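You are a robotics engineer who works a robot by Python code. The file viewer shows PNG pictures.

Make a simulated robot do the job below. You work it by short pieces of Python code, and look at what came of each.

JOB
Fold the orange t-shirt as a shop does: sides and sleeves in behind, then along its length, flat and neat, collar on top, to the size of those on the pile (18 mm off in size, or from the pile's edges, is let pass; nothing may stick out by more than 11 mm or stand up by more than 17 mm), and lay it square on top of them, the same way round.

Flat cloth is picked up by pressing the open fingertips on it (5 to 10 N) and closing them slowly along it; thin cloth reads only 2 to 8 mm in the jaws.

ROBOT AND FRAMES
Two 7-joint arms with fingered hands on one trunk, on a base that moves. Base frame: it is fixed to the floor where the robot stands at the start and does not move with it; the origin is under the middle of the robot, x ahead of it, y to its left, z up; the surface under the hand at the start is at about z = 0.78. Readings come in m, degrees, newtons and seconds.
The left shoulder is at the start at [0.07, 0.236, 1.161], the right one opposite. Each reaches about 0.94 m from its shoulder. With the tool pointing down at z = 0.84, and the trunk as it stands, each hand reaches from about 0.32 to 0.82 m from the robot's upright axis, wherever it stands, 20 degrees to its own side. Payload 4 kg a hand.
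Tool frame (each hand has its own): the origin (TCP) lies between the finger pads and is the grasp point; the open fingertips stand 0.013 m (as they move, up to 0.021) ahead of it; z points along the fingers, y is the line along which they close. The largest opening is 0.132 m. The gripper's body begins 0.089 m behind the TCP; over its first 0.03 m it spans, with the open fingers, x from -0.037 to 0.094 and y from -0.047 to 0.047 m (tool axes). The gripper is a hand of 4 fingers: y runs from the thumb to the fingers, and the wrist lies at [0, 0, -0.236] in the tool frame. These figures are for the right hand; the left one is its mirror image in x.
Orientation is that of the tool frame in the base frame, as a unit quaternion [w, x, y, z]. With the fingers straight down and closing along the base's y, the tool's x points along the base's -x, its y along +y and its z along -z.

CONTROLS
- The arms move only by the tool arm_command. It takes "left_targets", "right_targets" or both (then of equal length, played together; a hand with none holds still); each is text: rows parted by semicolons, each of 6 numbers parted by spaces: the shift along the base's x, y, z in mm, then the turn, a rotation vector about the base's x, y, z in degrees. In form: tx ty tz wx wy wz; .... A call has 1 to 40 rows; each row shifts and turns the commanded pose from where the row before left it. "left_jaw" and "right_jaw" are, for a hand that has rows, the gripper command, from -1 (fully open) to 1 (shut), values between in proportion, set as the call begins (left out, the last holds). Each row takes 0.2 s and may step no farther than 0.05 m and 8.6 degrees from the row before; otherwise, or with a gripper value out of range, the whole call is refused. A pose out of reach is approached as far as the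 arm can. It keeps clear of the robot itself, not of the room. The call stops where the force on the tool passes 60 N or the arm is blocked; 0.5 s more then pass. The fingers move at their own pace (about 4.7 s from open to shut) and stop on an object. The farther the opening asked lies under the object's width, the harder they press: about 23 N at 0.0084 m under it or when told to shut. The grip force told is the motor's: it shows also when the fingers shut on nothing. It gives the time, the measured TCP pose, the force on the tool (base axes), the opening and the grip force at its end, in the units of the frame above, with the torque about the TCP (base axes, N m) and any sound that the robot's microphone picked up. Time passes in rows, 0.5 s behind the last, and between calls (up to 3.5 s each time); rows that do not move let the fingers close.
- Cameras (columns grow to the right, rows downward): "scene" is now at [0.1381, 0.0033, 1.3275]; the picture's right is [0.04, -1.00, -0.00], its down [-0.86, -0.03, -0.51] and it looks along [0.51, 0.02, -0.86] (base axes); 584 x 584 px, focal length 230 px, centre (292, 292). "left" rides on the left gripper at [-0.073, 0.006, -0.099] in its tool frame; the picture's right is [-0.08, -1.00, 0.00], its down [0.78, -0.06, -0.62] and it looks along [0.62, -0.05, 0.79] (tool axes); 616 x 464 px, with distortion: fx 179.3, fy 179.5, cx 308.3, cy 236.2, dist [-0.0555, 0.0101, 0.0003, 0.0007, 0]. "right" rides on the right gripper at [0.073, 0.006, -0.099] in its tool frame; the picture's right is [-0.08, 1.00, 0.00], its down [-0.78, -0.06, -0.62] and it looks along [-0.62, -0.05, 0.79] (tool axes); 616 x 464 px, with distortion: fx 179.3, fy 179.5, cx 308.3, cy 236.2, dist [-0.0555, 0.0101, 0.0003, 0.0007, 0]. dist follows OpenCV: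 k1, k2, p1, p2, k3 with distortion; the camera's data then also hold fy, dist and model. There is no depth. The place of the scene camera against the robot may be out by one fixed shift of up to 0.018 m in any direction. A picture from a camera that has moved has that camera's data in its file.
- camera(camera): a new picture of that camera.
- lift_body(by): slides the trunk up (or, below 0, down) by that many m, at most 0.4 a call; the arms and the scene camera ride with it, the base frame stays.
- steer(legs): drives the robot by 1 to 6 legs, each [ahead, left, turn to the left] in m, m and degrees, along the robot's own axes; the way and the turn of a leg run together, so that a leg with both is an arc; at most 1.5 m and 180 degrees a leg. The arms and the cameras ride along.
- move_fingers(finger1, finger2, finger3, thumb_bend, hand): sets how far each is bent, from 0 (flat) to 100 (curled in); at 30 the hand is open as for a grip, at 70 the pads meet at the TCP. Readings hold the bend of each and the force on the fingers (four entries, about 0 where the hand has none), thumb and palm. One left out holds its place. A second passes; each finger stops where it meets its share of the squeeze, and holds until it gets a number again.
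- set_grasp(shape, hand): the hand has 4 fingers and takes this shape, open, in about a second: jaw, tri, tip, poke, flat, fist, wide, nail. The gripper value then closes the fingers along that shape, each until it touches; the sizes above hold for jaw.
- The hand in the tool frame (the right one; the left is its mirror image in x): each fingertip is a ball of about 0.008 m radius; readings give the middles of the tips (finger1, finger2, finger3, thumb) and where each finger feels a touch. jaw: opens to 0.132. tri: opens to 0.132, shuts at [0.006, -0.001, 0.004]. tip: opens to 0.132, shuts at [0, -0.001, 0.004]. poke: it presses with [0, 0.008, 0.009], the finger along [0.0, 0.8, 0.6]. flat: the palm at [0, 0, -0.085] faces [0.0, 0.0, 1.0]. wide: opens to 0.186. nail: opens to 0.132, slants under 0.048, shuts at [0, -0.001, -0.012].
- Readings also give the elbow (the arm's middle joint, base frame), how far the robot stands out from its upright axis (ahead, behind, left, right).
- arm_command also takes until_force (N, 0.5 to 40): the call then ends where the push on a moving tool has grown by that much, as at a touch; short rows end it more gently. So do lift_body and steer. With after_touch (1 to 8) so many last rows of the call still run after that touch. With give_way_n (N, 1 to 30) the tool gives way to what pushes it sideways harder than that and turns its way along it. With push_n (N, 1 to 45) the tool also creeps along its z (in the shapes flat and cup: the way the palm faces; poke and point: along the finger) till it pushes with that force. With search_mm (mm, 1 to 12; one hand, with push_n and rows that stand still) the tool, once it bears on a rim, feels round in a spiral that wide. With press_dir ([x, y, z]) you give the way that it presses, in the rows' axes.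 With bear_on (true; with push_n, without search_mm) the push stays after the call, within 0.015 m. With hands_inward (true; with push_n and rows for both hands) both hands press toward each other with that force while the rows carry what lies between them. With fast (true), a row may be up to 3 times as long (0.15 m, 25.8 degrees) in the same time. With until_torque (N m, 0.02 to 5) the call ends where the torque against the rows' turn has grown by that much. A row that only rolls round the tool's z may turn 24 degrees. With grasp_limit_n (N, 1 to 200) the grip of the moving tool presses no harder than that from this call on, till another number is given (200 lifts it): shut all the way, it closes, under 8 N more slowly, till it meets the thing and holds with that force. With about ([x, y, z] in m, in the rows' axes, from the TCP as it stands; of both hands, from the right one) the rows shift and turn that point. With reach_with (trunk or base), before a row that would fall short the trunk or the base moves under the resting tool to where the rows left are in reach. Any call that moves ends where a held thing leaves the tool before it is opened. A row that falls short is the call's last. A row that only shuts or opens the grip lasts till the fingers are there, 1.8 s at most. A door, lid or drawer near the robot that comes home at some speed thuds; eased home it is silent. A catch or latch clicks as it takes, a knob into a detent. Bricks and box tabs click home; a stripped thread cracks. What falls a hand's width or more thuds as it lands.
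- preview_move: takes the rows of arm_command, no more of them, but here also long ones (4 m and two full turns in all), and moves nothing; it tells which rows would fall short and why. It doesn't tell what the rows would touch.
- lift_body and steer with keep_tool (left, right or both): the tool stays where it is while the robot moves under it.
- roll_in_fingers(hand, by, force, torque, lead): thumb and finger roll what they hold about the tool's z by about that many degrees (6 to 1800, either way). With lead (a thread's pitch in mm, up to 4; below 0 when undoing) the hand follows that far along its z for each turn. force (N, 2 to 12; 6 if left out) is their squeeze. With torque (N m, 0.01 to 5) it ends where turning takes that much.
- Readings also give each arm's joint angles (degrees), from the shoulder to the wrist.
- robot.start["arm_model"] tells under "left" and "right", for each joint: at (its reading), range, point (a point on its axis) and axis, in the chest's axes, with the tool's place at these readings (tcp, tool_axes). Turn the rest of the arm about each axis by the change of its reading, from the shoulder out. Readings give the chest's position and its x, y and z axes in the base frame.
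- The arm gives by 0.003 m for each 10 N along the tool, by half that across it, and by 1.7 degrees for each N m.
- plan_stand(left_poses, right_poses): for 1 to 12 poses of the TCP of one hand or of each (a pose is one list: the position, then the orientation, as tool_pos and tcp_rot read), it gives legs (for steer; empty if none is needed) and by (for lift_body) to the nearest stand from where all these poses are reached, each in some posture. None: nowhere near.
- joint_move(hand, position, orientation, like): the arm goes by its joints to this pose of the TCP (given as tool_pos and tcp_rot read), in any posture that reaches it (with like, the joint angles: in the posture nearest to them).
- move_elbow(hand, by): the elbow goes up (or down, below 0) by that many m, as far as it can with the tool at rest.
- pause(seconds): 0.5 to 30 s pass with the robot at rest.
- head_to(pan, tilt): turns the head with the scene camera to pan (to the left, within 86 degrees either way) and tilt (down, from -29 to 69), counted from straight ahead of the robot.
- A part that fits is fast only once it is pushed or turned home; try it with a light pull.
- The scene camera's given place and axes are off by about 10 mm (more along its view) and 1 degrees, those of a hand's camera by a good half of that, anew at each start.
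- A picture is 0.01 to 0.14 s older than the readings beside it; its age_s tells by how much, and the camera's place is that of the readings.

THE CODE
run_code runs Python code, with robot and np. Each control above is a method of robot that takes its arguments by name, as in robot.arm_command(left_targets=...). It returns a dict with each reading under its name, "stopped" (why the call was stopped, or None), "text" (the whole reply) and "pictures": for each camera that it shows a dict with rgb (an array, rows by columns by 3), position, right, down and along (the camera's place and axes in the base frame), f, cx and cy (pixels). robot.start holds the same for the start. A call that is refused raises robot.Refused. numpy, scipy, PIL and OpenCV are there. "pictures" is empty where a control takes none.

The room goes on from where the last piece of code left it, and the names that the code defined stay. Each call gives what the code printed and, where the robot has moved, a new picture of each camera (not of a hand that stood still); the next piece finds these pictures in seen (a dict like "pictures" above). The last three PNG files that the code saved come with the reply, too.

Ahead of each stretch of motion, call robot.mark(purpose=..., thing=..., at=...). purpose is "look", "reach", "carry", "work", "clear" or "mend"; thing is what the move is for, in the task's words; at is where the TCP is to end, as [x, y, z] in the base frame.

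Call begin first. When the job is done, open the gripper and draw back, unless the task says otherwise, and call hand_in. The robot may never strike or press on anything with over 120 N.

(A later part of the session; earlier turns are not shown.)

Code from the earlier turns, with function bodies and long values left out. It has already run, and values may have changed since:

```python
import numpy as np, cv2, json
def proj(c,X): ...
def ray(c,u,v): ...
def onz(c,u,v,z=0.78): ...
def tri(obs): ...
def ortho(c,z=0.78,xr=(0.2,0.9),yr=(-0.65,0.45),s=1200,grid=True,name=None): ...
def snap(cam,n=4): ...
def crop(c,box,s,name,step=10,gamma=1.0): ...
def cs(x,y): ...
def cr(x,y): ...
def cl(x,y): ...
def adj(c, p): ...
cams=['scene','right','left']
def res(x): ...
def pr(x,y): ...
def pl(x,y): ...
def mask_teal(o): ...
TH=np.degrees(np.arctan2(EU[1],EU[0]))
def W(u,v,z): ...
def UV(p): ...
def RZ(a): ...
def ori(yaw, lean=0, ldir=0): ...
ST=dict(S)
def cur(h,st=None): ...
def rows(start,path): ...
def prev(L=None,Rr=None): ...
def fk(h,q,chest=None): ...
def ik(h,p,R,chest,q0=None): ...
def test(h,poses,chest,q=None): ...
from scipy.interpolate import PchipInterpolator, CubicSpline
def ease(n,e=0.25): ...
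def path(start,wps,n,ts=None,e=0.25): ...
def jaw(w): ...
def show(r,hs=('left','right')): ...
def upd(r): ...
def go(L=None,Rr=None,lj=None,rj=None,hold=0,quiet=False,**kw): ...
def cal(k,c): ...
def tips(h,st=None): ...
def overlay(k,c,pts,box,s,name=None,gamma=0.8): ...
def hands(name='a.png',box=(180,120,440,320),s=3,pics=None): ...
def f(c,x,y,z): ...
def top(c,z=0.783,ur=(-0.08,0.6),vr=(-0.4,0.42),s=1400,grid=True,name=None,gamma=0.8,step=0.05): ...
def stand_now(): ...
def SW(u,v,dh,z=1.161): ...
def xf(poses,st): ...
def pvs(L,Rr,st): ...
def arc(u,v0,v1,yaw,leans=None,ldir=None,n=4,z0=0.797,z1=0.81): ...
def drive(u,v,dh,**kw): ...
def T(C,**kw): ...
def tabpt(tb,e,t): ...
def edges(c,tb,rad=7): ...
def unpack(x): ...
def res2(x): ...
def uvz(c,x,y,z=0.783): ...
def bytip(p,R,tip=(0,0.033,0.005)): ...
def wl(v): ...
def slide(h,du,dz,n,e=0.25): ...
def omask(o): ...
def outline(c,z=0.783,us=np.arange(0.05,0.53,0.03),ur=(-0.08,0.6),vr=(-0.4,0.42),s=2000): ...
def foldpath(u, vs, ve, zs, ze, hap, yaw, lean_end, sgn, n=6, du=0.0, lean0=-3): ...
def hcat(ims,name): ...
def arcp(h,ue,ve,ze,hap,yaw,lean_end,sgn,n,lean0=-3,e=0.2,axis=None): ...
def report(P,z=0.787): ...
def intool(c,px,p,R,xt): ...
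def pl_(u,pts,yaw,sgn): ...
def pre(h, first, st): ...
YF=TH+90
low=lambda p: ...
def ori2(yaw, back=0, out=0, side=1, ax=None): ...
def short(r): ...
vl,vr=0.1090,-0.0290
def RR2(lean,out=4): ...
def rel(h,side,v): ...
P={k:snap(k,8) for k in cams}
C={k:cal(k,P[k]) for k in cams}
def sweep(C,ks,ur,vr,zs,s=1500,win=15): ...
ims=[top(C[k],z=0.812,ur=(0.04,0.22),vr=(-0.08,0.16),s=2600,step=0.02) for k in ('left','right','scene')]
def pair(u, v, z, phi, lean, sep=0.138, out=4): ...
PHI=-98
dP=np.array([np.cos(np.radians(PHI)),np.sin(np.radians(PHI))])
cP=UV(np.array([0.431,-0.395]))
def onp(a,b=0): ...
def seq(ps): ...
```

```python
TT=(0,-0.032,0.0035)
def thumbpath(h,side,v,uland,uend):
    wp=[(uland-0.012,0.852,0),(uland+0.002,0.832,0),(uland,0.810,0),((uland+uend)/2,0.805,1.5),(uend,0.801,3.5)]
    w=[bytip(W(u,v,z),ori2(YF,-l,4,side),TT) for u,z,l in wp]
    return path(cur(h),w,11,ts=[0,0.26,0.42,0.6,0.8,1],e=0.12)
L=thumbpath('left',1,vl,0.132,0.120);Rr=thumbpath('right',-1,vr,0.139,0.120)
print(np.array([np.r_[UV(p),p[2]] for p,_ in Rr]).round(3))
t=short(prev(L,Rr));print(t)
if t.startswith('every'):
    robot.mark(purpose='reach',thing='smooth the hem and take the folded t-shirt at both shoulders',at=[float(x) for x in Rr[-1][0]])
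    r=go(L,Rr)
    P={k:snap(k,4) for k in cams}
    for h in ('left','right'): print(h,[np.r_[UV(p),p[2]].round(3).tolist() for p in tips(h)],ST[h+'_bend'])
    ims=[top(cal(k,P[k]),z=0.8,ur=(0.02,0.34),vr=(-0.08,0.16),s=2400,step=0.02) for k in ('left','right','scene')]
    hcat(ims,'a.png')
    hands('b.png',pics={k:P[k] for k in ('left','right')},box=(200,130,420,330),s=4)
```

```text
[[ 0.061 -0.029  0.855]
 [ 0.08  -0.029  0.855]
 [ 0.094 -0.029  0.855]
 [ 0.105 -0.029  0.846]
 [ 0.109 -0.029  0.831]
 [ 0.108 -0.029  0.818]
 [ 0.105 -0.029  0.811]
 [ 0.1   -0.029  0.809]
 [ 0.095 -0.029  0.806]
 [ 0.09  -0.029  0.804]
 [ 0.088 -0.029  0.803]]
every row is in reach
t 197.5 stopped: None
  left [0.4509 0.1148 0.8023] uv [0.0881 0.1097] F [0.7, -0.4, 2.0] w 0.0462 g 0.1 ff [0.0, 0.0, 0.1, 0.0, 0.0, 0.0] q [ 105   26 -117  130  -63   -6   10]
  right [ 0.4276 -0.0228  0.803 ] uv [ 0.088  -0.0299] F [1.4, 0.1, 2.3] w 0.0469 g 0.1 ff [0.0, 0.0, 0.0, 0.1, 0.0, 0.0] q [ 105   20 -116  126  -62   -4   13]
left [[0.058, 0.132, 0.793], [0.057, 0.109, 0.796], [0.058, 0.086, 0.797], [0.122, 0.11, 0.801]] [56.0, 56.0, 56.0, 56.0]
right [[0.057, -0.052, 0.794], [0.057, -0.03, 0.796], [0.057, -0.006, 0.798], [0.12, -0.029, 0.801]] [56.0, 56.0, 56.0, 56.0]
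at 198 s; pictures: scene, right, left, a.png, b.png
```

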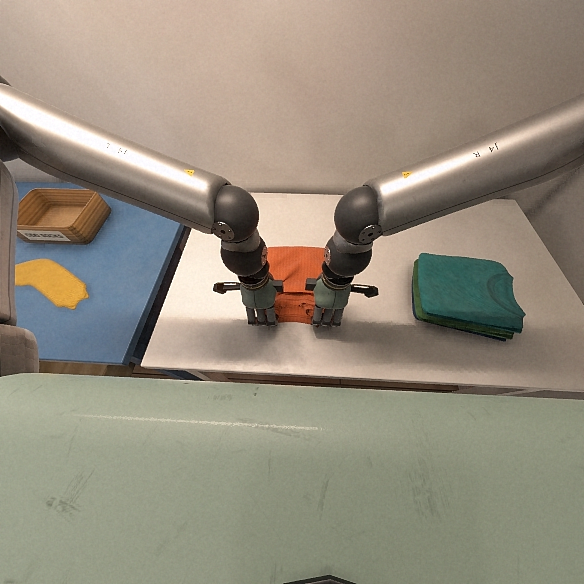

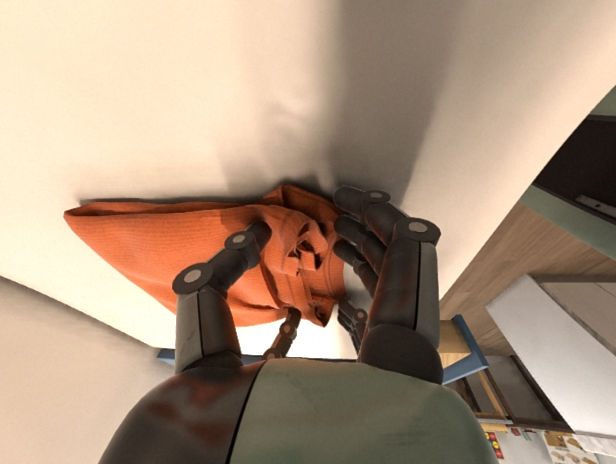

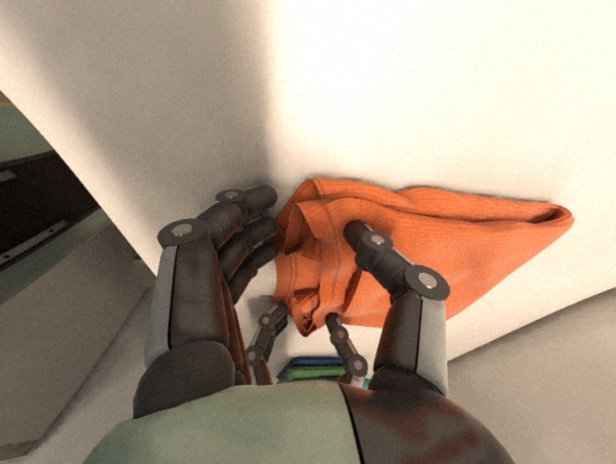

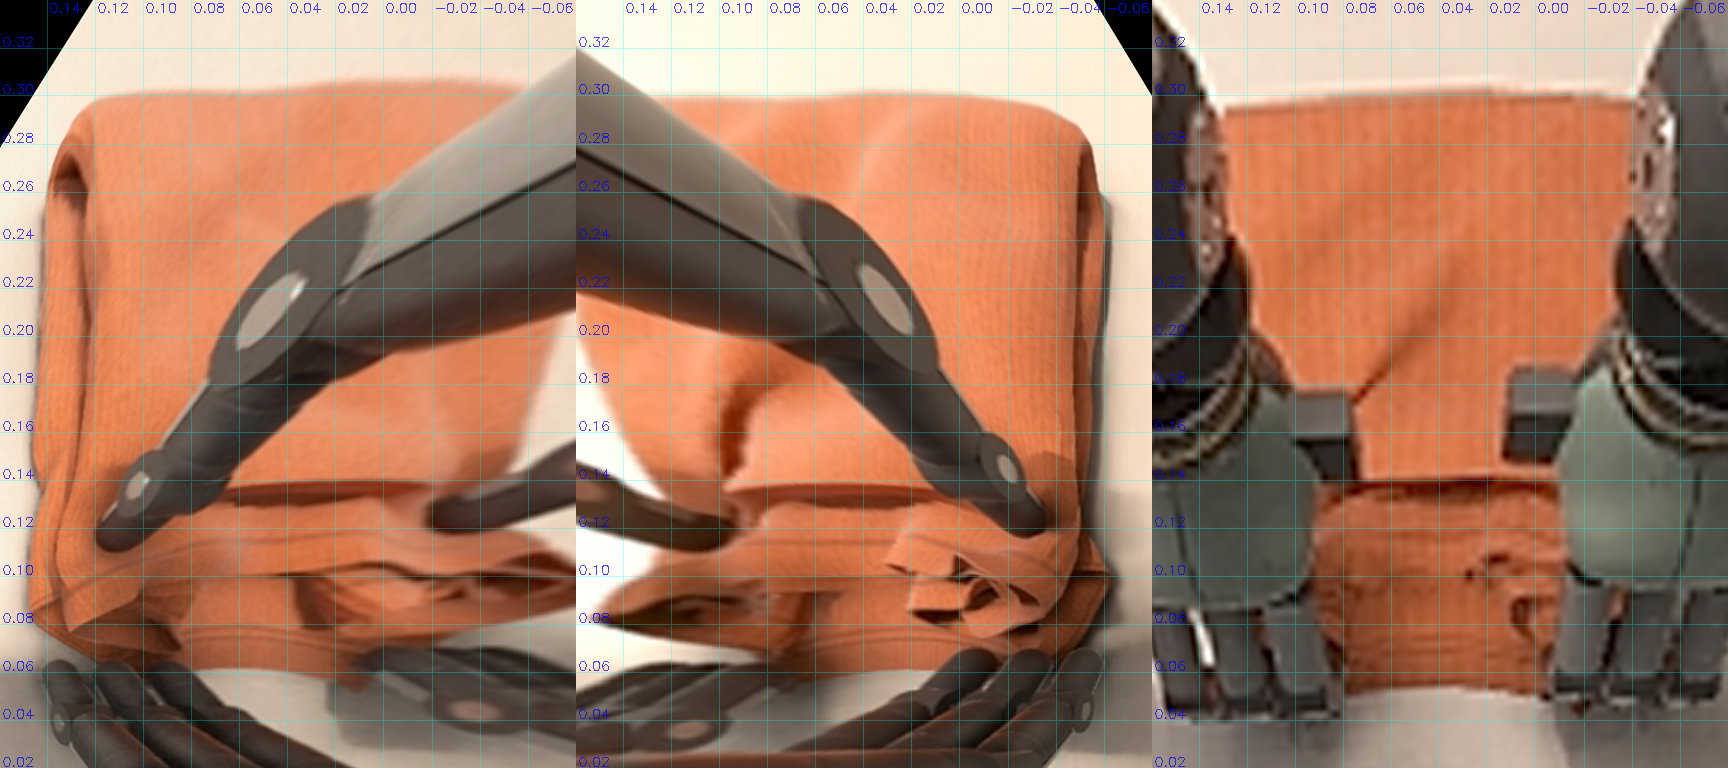

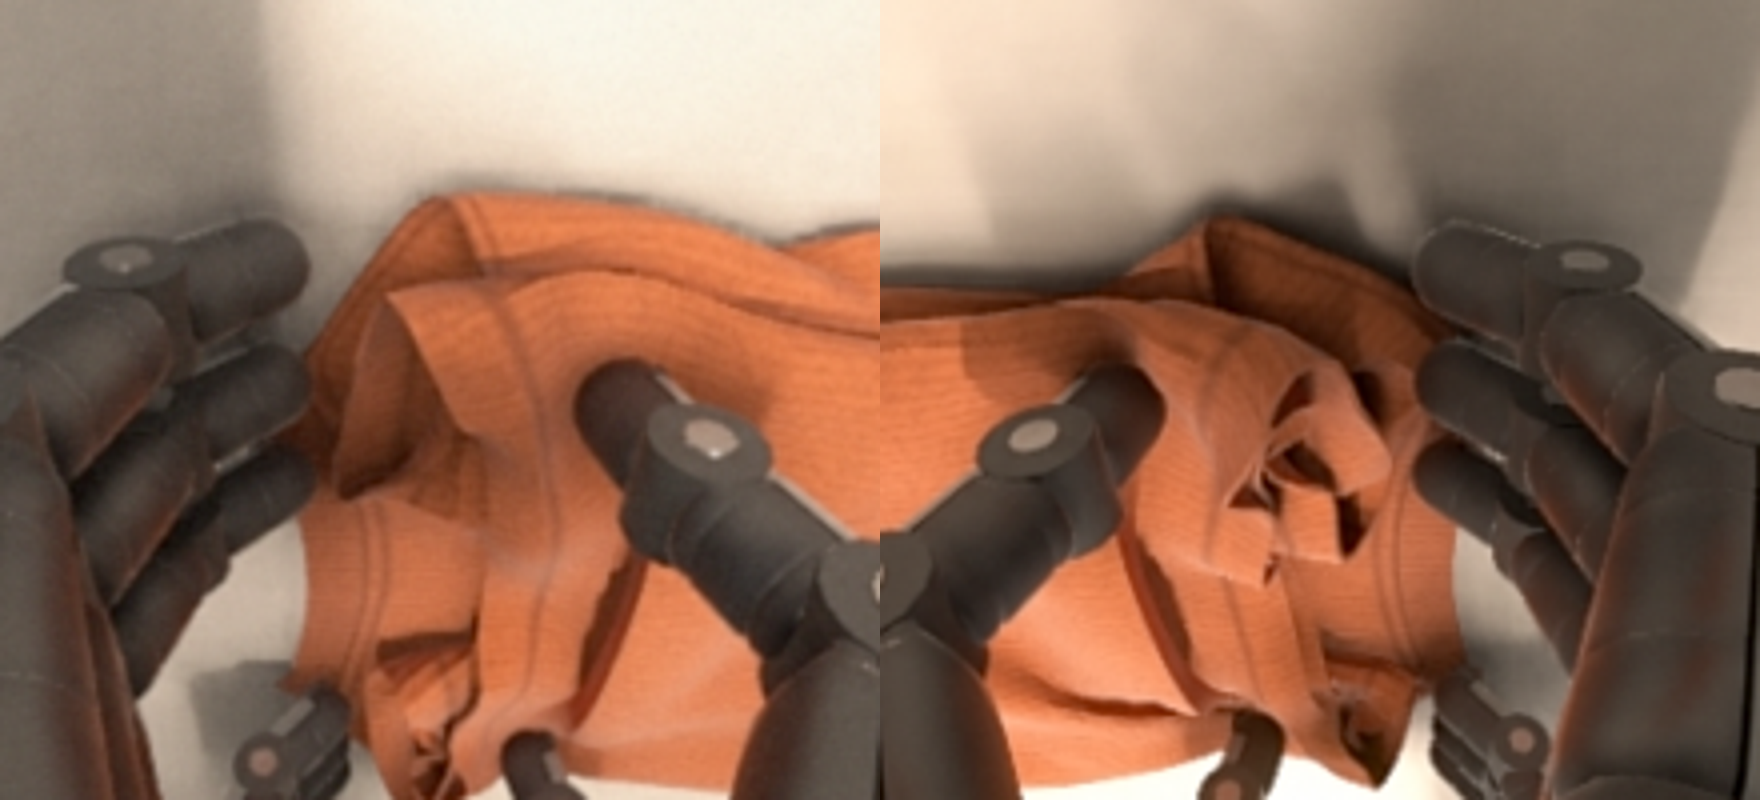

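```python
L=path(cur('left'),[(W(0.088,vl,0.8005),ori2(YF,-5.5,4,1))],2);Rr=path(cur('right'),[(W(0.088,vr,0.8005),ori2(YF,-5.5,4,-1))],2)
r=go(L,Rr,hold=4,push_n=7)
for h in ('left','right'): print(h,[np.r_[UV(p),p[2]].round(4).tolist() for p in tips(h)],ST[h+'_bend'],r.get(h+'_mean force'),r.get(h+'_wrist_torque'))
P={k:snap(k,3) for k in ('left','right')}
hands('b.png',pics=P,box=(200,130,420,330),s=4)
```

```text
t 200.0 stopped: None
  left [0.4514 0.1138 0.7993] uv [0.0888 0.1088] F [0.6, 1.4, 6.7] w 0.0459 g 0.1 ff [1.0, 0.1, 0.1, 0.1, 0.1, 0.1] q [ 105   26 -118  130  -63   -9   11]
  right [ 0.4286 -0.0214  0.7996] uv [ 0.0888 -0.0283] F [0.3, -0.8, 5.8] w 0.0455 g 0.0 ff [0.1, 0.1, 0.0, 0.0, 0.1, 0.0] q [ 105   19 -117  128  -62   -8   15]
left [[0.0585, 0.1311, 0.7894], [0.0581, 0.1083, 0.7918], [0.0587, 0.0853, 0.7928], [0.1213, 0.1089, 0.7987]] [56.0, 56.0, 56.0, 56.0] [0.67, 0.79, 4.96] [0.04, -0.18, 0.04]
right [[0.0585, -0.0505, 0.7891], [0.0584, -0.0281, 0.7912], [0.058, -0.0046, 0.793], [0.1211, -0.0276, 0.7988]] [56.0, 56.0, 56.0, 56.0] [0.75, -0.85, 4.79] [-0.06, -0.09, -0.02]
at 200 s; pictures: scene, right, left, b.png
```

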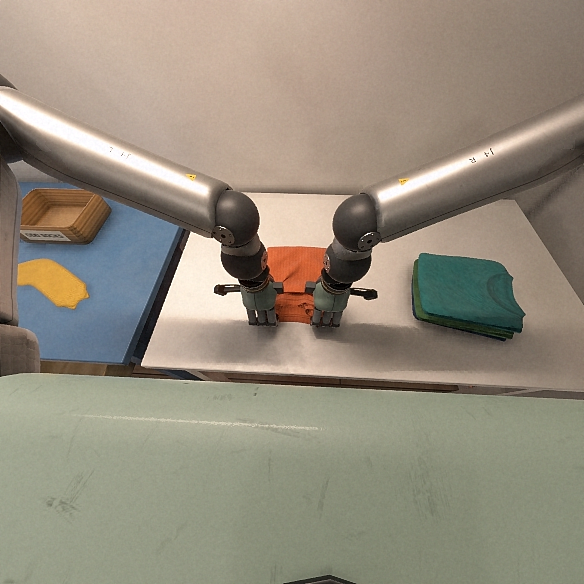

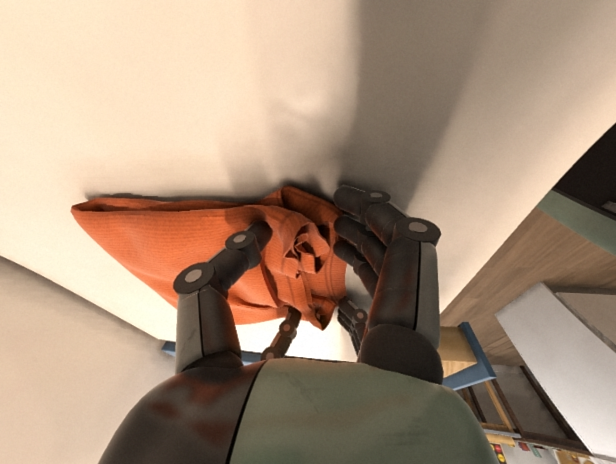

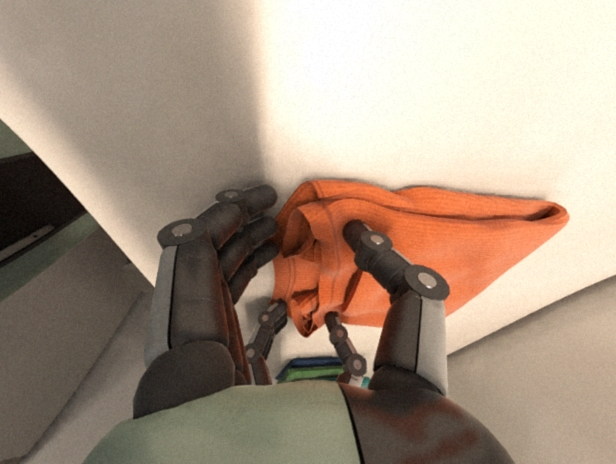

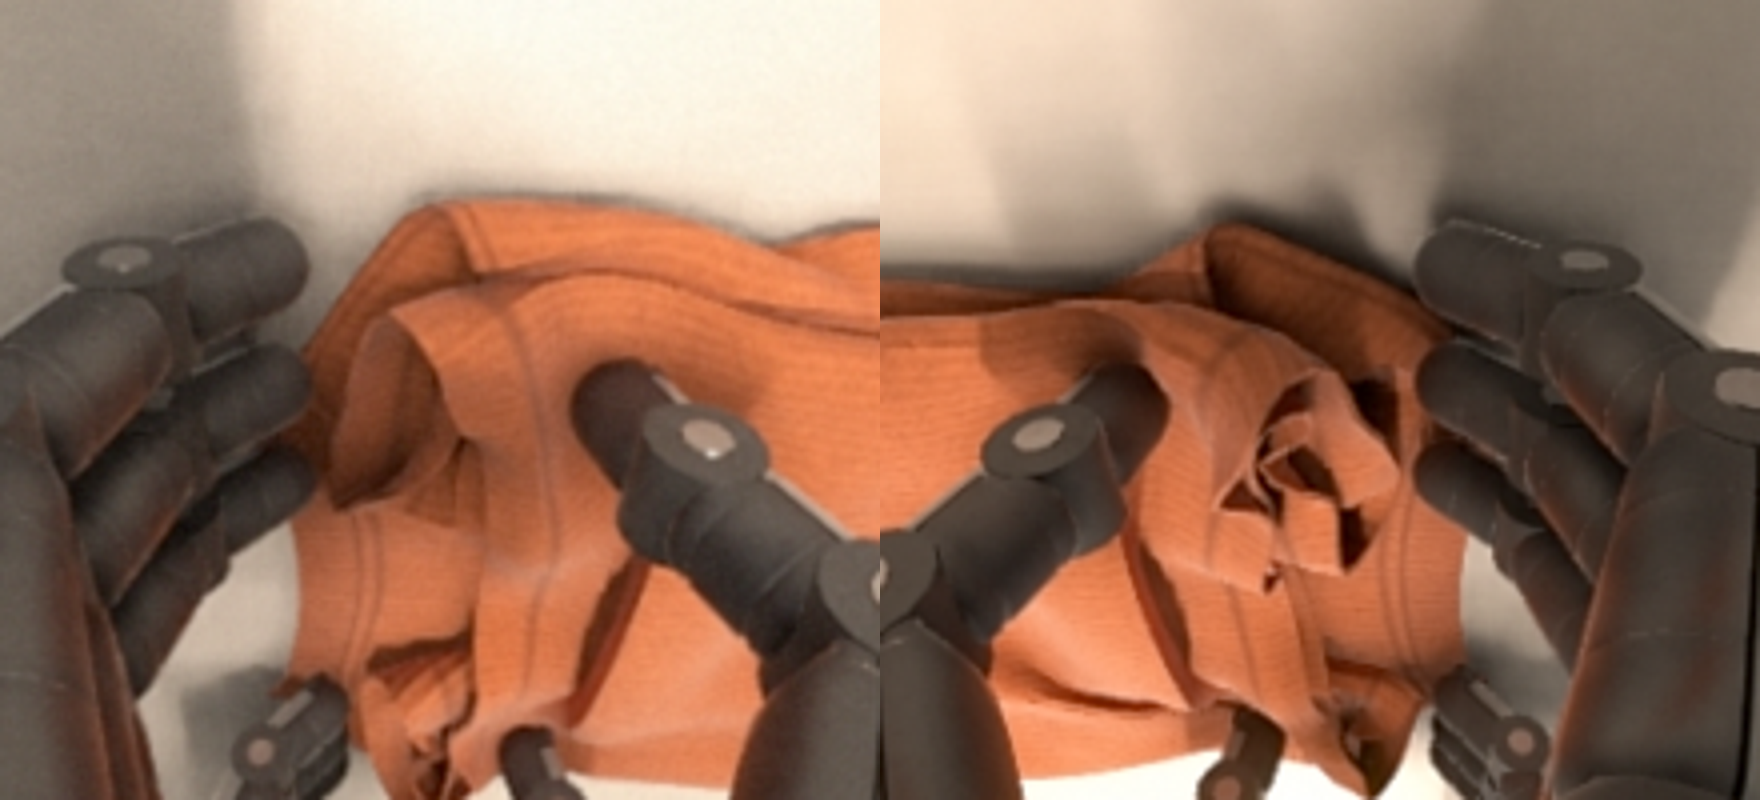

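```python
ls=[7.8,9,10.3,12,14,16,17.5,18]
pl,pr=cur('left')[0],cur('right')[0]
L=[(pl-[0,0,0.0005],ori2(YF,-l,4,1)) for l in ls];Rr=[(pr-[0,0,0.0005],ori2(YF,-l,4,-1)) for l in ls]
t=short(prev(L,Rr));print(t)
if t.startswith('every'):
    r=go(L,Rr,lj=jaw(0.005),rj=jaw(0.005),hold=2,push_n=7)
    for h in ('left','right'): print(h,[np.r_[UV(p),p[2]].round(4).tolist() for p in tips(h)],ST[h+'_bend'])
    P={k:snap(k,4) for k in cams}
    hands('b.png',pics={k:P[k] for k in ('left','right')},box=(200,130,420,330),s=4)
    crop(P['scene'],(240,230,355,340),8,'c.png',gamma=0.8)
```

```text
every row is in reach
t 202.6 stopped: None
  left [0.4499 0.113  0.7976] uv [0.0874 0.1078] F [-1.2, -0.4, 8.3] w 0.0069 g 7.6 ff [0.0, 1.7, 0.1, 0.0, 0.1, 0.0] q [ 104   21 -120  137  -66  -26   22]
  right [ 0.4276 -0.0208  0.7982] uv [ 0.0877 -0.0279] F [-0.5, -0.1, 8.6] w 0.0079 g 11.9 ff [0.0, 0.0, 0.1, 0.0, 0.0, 0.0] q [ 105   13 -119  134  -66  -24   27]
left [[0.0832, 0.1308, 0.7913], [0.0773, 0.1069, 0.7891], [0.0818, 0.0843, 0.7941], [0.0963, 0.1076, 0.7995]] [72.0, 68.0, 71.0, 68.0]
right [[0.081, -0.0504, 0.791], [0.0758, -0.0272, 0.7903], [0.0837, -0.0039, 0.7956], [0.0938, -0.0282, 0.8004]] [70.0, 67.0, 72.0, 69.0]
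at 203 s; pictures: scene, right, left, b.png, c.png
```

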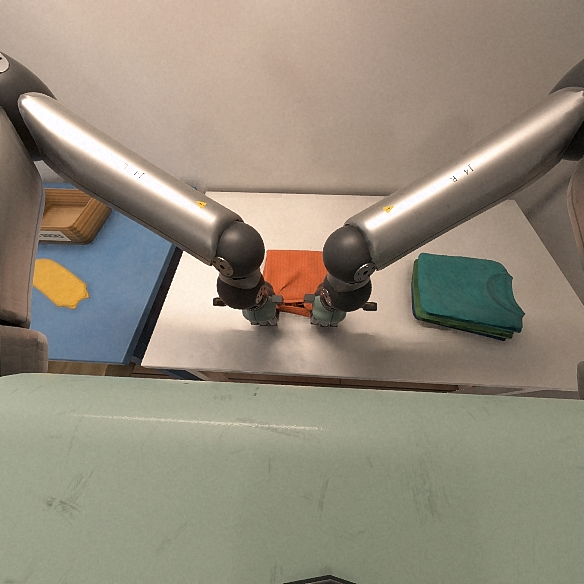

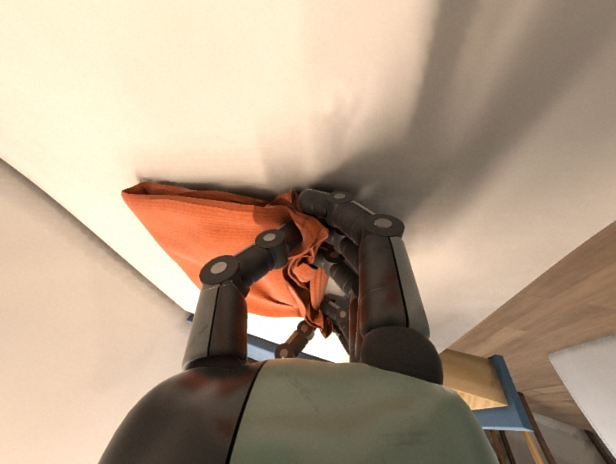

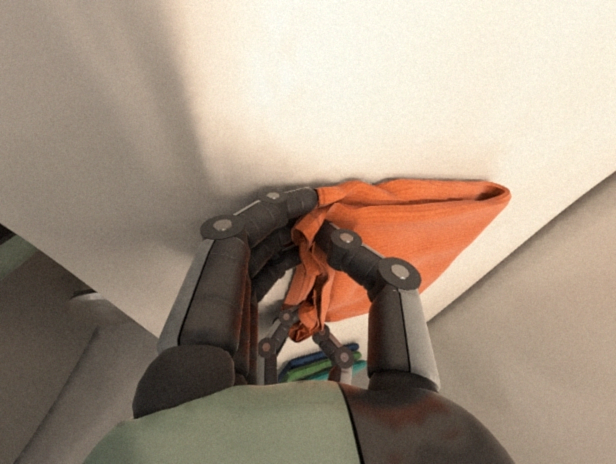

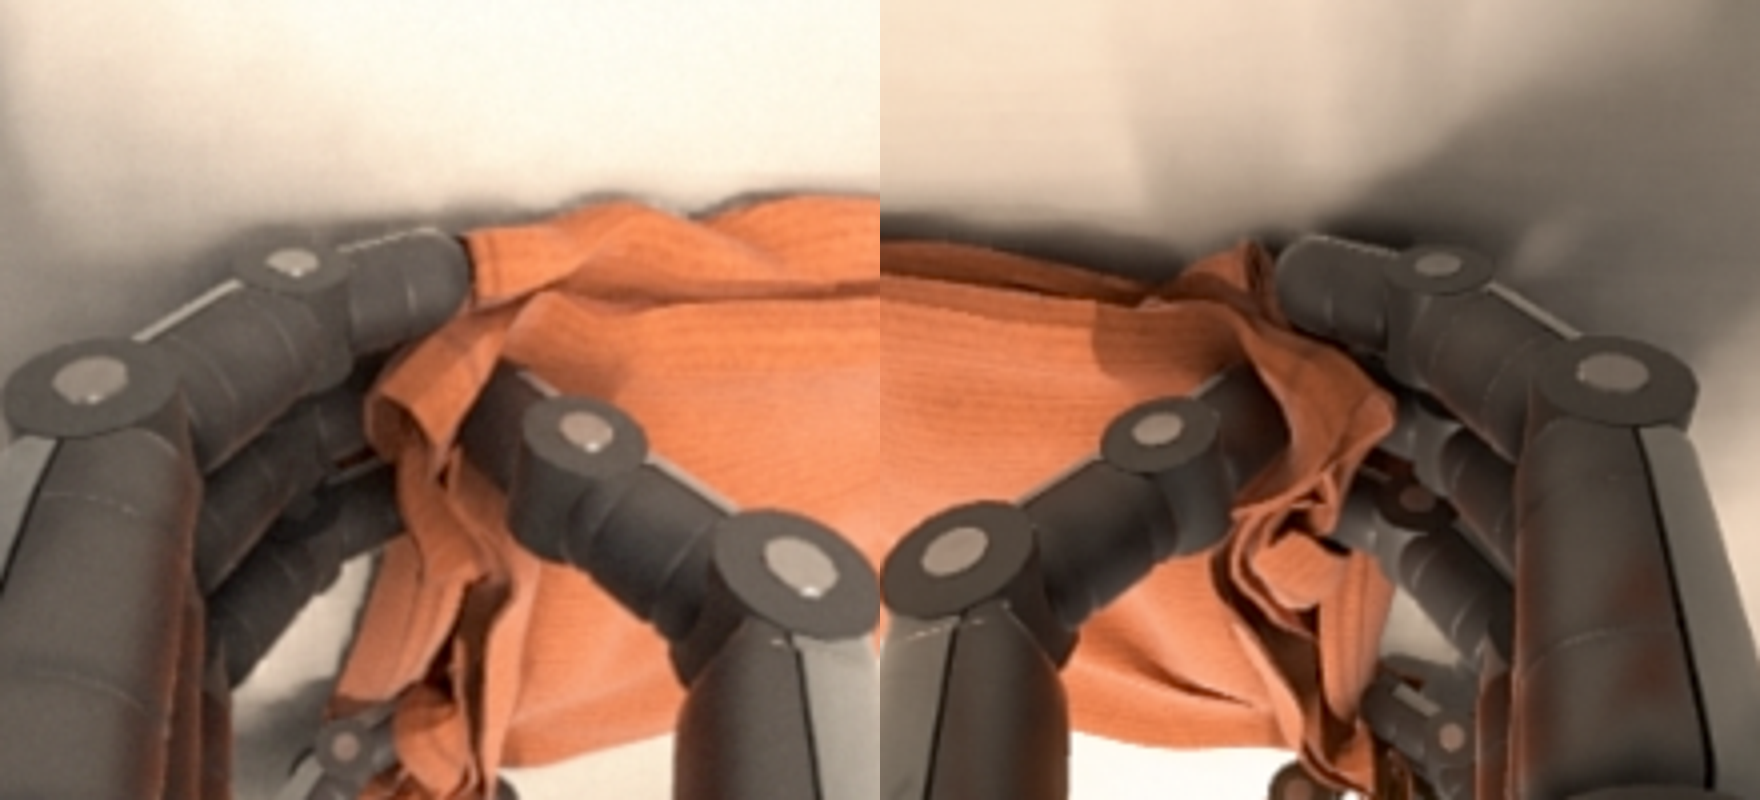

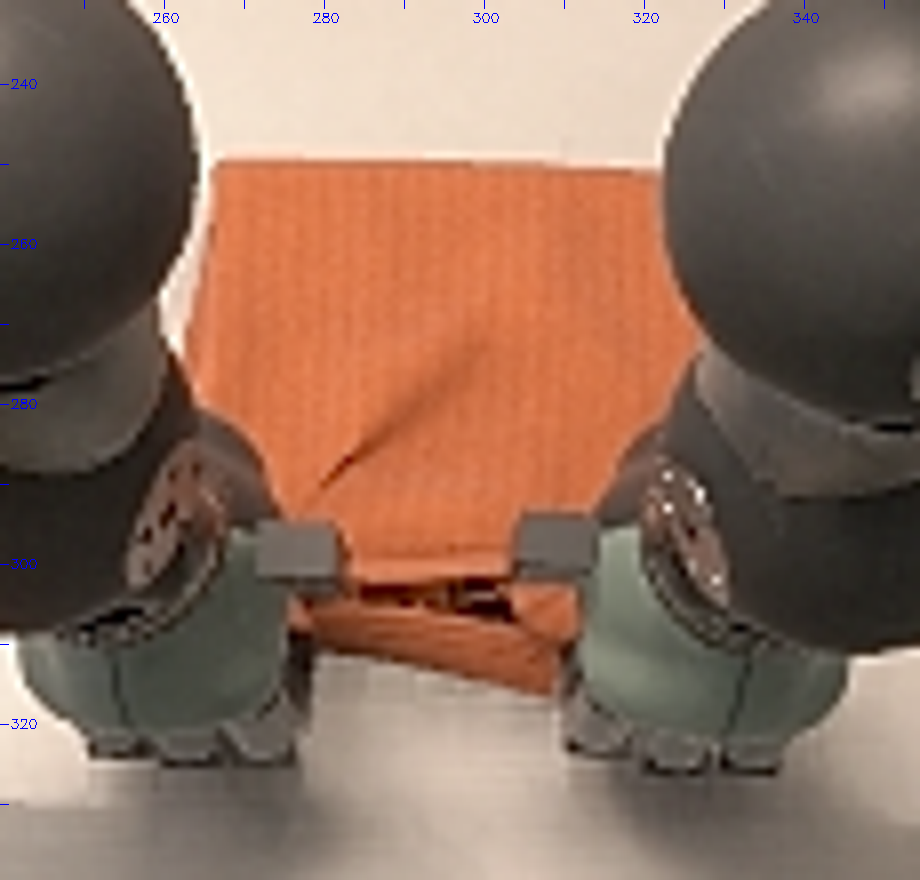

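```python
ps=[pair(0.089,0.04,0.815,0,18,sep=0.137),pair(0.102,0.04,0.865,0,16,sep=0.138)]
L=path(cur('left'),seq(ps)[0],5);Rr=path(cur('right'),seq(ps)[1],5)
t=short(prev(L,Rr));print(t)
if t.startswith('every'):
    robot.mark(purpose='carry',thing='folded orange t-shirt, turned over onto the pile',at=[float(x) for x in pair(*onp(0.075),0.865,PHI,-20)[1][0]])
    r=go(L,Rr)
    P={k:snap(k,4) for k in cams}
    hands('b.png',pics={k:P[k] for k in ('left','right')},box=(200,130,420,350),s=4)
    crop(P['scene'],(240,230,355,340),8,'c.png',gamma=0.6)
```

```text
every row is in reach
t 204.2 stopped: None
  left [0.4661 0.1117 0.8628] uv [0.1036 0.1092] F [0.3, -0.4, -0.6] w 0.005 g 0.3 ff [0.1, 0.0, 0.0, 0.0, 0.0, 0.0] q [ 113   25 -112  138  -69  -12   21]
  right [ 0.443  -0.0253  0.8622] uv [ 0.1036 -0.0298] F [0.6, 0.2, -0.3] w 0.003 g 0.5 ff [0.1, 0.0, 0.1, 0.0, 0.0, 0.0] q [ 113   18 -111  135  -68  -10   24]
at 205 s; pictures: scene, right, left, b.png, c.png
```

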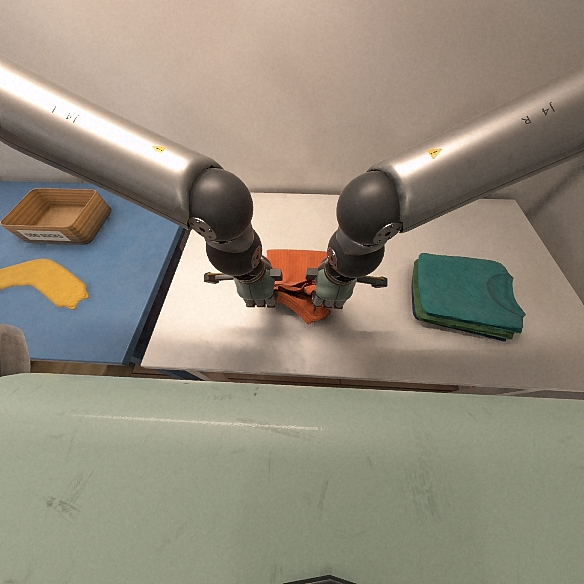

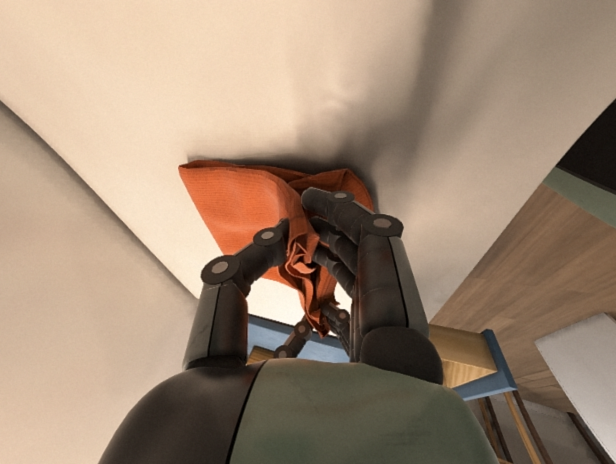

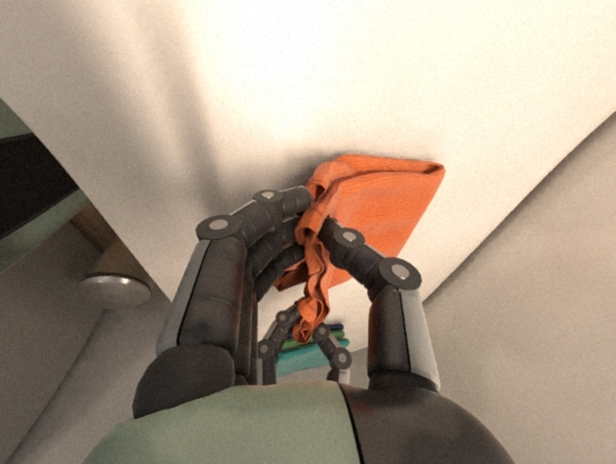

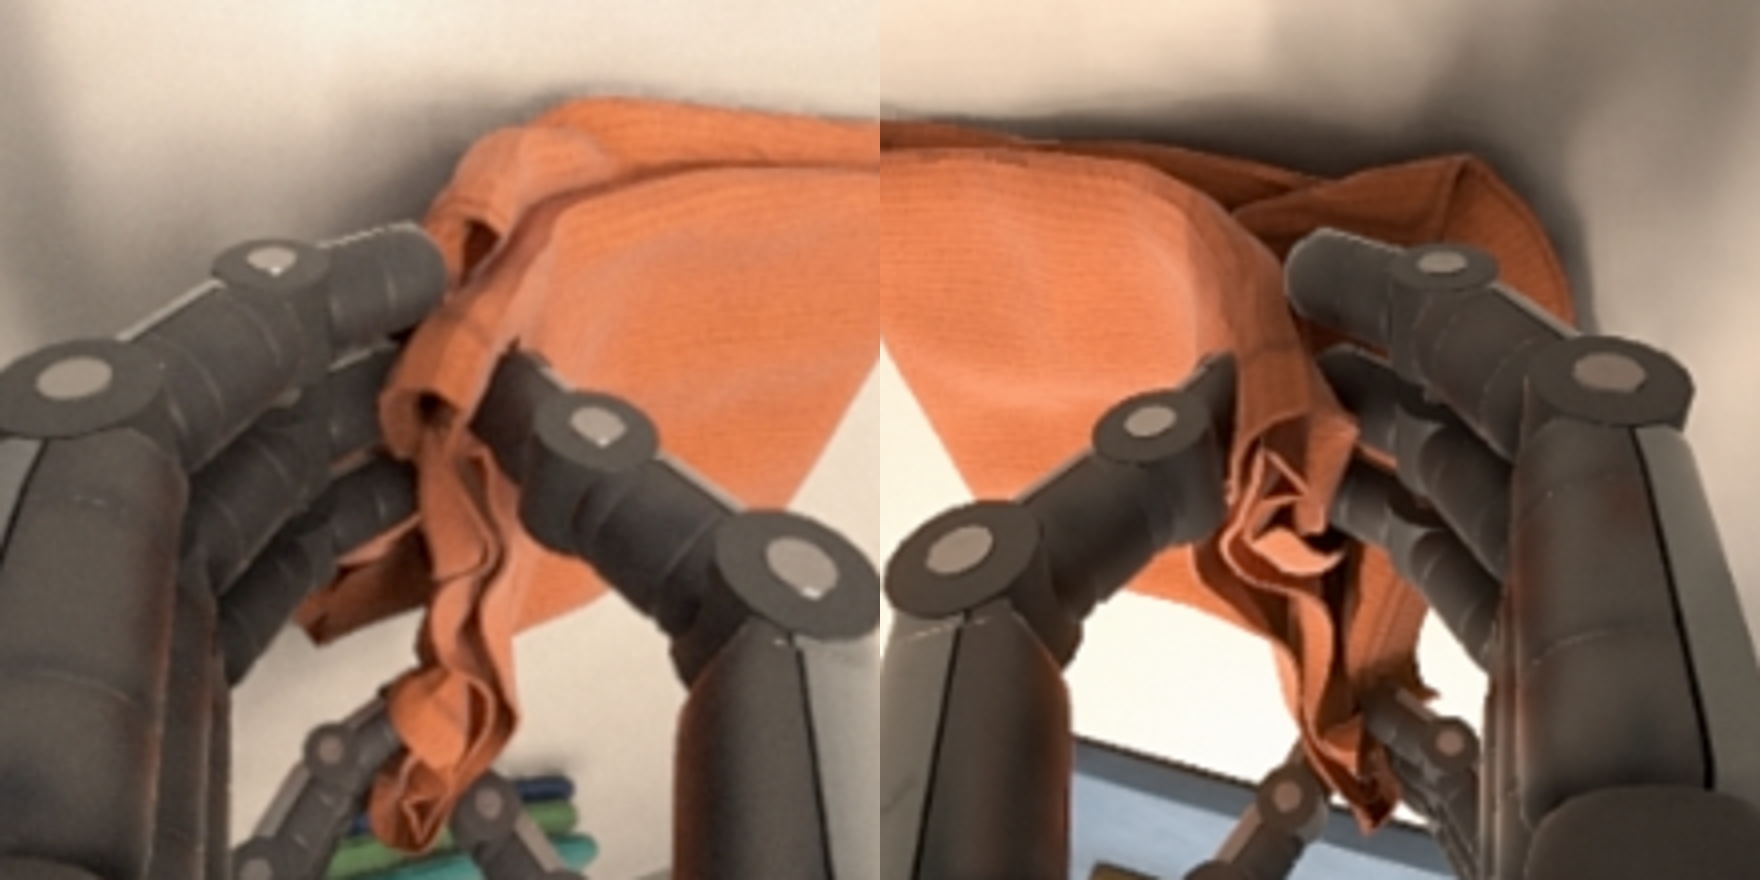

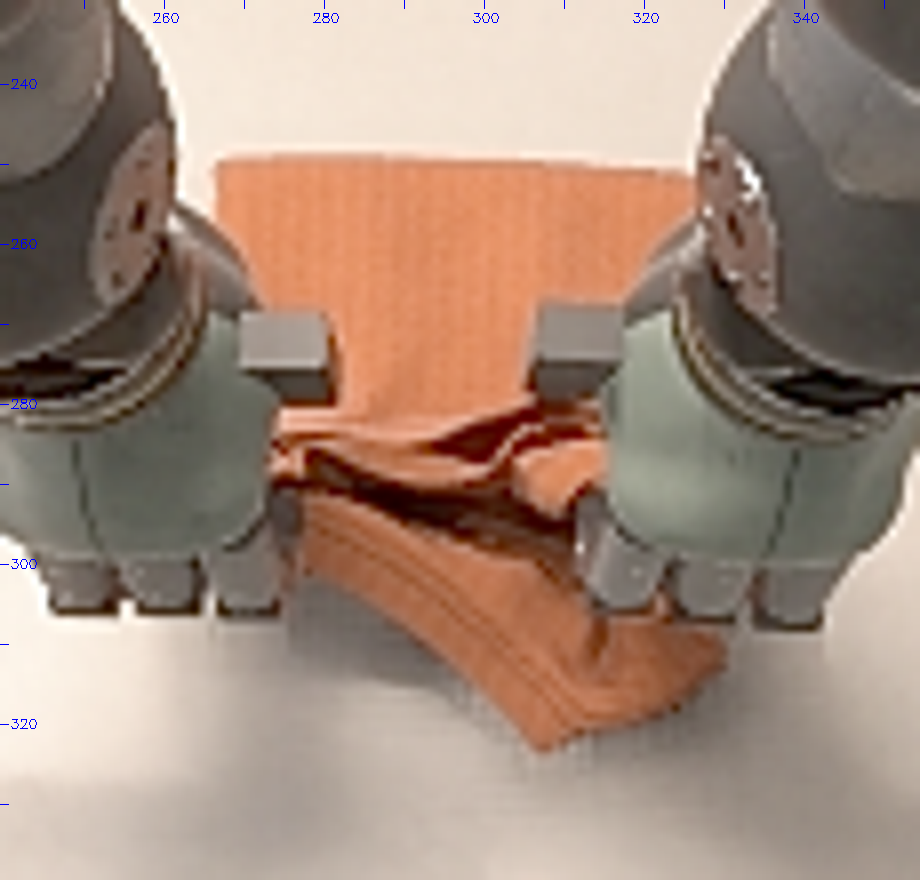

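```python
C={k:cal(k,P[k]) for k in cams}
print('R collar pt',UV(onz(C['scene'],307,323.5,0.785)),'corner',T(C,scene=(330,311),right=(347,170)))
vr2=-0.031
TH_C=tuple(ST['right_fingertips'][3]);print(TH_C)
L=path(cur('left'),[(W(0.092,0.1085,0.825),ori2(YF,-17,7,1)),(W(0.089,0.1085,0.803),ori2(YF,-17,8,1))],5)
Rr=path(cur('right'),[bytip(W(0.1,vr2,0.827),ori2(YF,-10,2,-1),TH_C),bytip(W(0.097,vr2,0.803),ori2(YF,-4,0,-1),TH_C)],5)
n=11;R2=[]
for t_ in (np.arange(n)+1)*0.2:
    y=TH_C[1]+(-0.035-TH_C[1])*min(1,t_/1.7)
    l=float(PchipInterpolator([0,0.6,1.4,2.2],[4,-8,-5,7])(t_))
    R2.append(bytip(W(0.097,vr2,0.8025),ori2(YF,-l,0,-1),(0,y,0.0035)))
t=short(prev(L+[L[-1]]*n,Rr+R2));print(t)
if t.startswith('every'):
    robot.mark(purpose='mend',thing='right shoulder of the orange t-shirt, missed by the pinch',at=[float(x) for x in R2[-1][0]])
    r=go(L,Rr)
    if not r['stopped']:
        r=go(None,R2,rj=jaw(0.052))
    for h in ('left','right'): print(h,[np.r_[UV(p),p[2]].round(4).tolist() for p in tips(h)],ST[h+'_bend'])
    P={k:snap(k,4) for k in cams}
    hands('b.png',pics={k:P[k] for k in ('left','right')},box=(200,130,420,350),s=4)
    crop(P['scene'],(240,230,355,340),8,'c.png',gamma=0.6)
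    top(cal('right',P['right']),z=0.79,ur=(0.0,0.2),vr=(-0.1,0.1),s=4000,step=0.02,name='a.png')
```

```text
R collar pt [0.0561 0.0054] corner (array([ 0.0826, -0.051 ,  0.8091]), [array([-0.,  0.]), array([-0.,  0.])])
(-0.0008, -0.0099, 0.0039)
every row is in reach
t 206.2 stopped: None
  left [0.4509 0.1139 0.8025] uv [0.0883 0.1088] F [-0.3, 0.1, 1.4] w 0.0043 g 0.1 ff [0.0, 0.0, 0.0, 0.0, 0.0, 0.0] q [ 104   27 -119  138  -63  -27   17]
  right [ 0.4261 -0.0242  0.8066] uv [ 0.0868 -0.0315] F [0.8, 0.3, 1.1] w 0.0017 g 0.5 ff [0.1, 0.0, 0.0, 0.0, 0.0, 0.0] q [ 106   16 -115  126  -65   -3   16]
t 208.9 stopped: None
  left [0.4512 0.1141 0.8026] uv [0.0885 0.1091] F [-0.3, -0.1, 1.4] w 0.0043 g 1.2 ff [0.1, 0.0, 0.0, 0.0, 0.0, 0.0] q [ 104   27 -119  139  -63  -26   17]
  right [ 0.4016 -0.0195  0.8014] uv [ 0.0618 -0.0309] F [1.2, 0.2, 0.6] w 0.0508 g 0.0 ff [0.1, 0.0, 0.0, 0.0, 0.0, 0.0] q [ 106   14 -116  131  -66   -8   24]
left [[0.0811, 0.131, 0.7923], [0.0806, 0.1084, 0.7943], [0.0817, 0.085, 0.7985], [0.1009, 0.1096, 0.8028]] [70.0, 69.0, 70.0, 68.0]
right [[0.0281, -0.054, 0.7918], [0.0288, -0.0311, 0.7922], [0.0291, -0.0075, 0.7924], [0.0955, -0.0307, 0.8018]] [54.0, 54.0, 54.0, 55.0]
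at 209 s; pictures: scene, right, left, b.png, c.png, a.png
```

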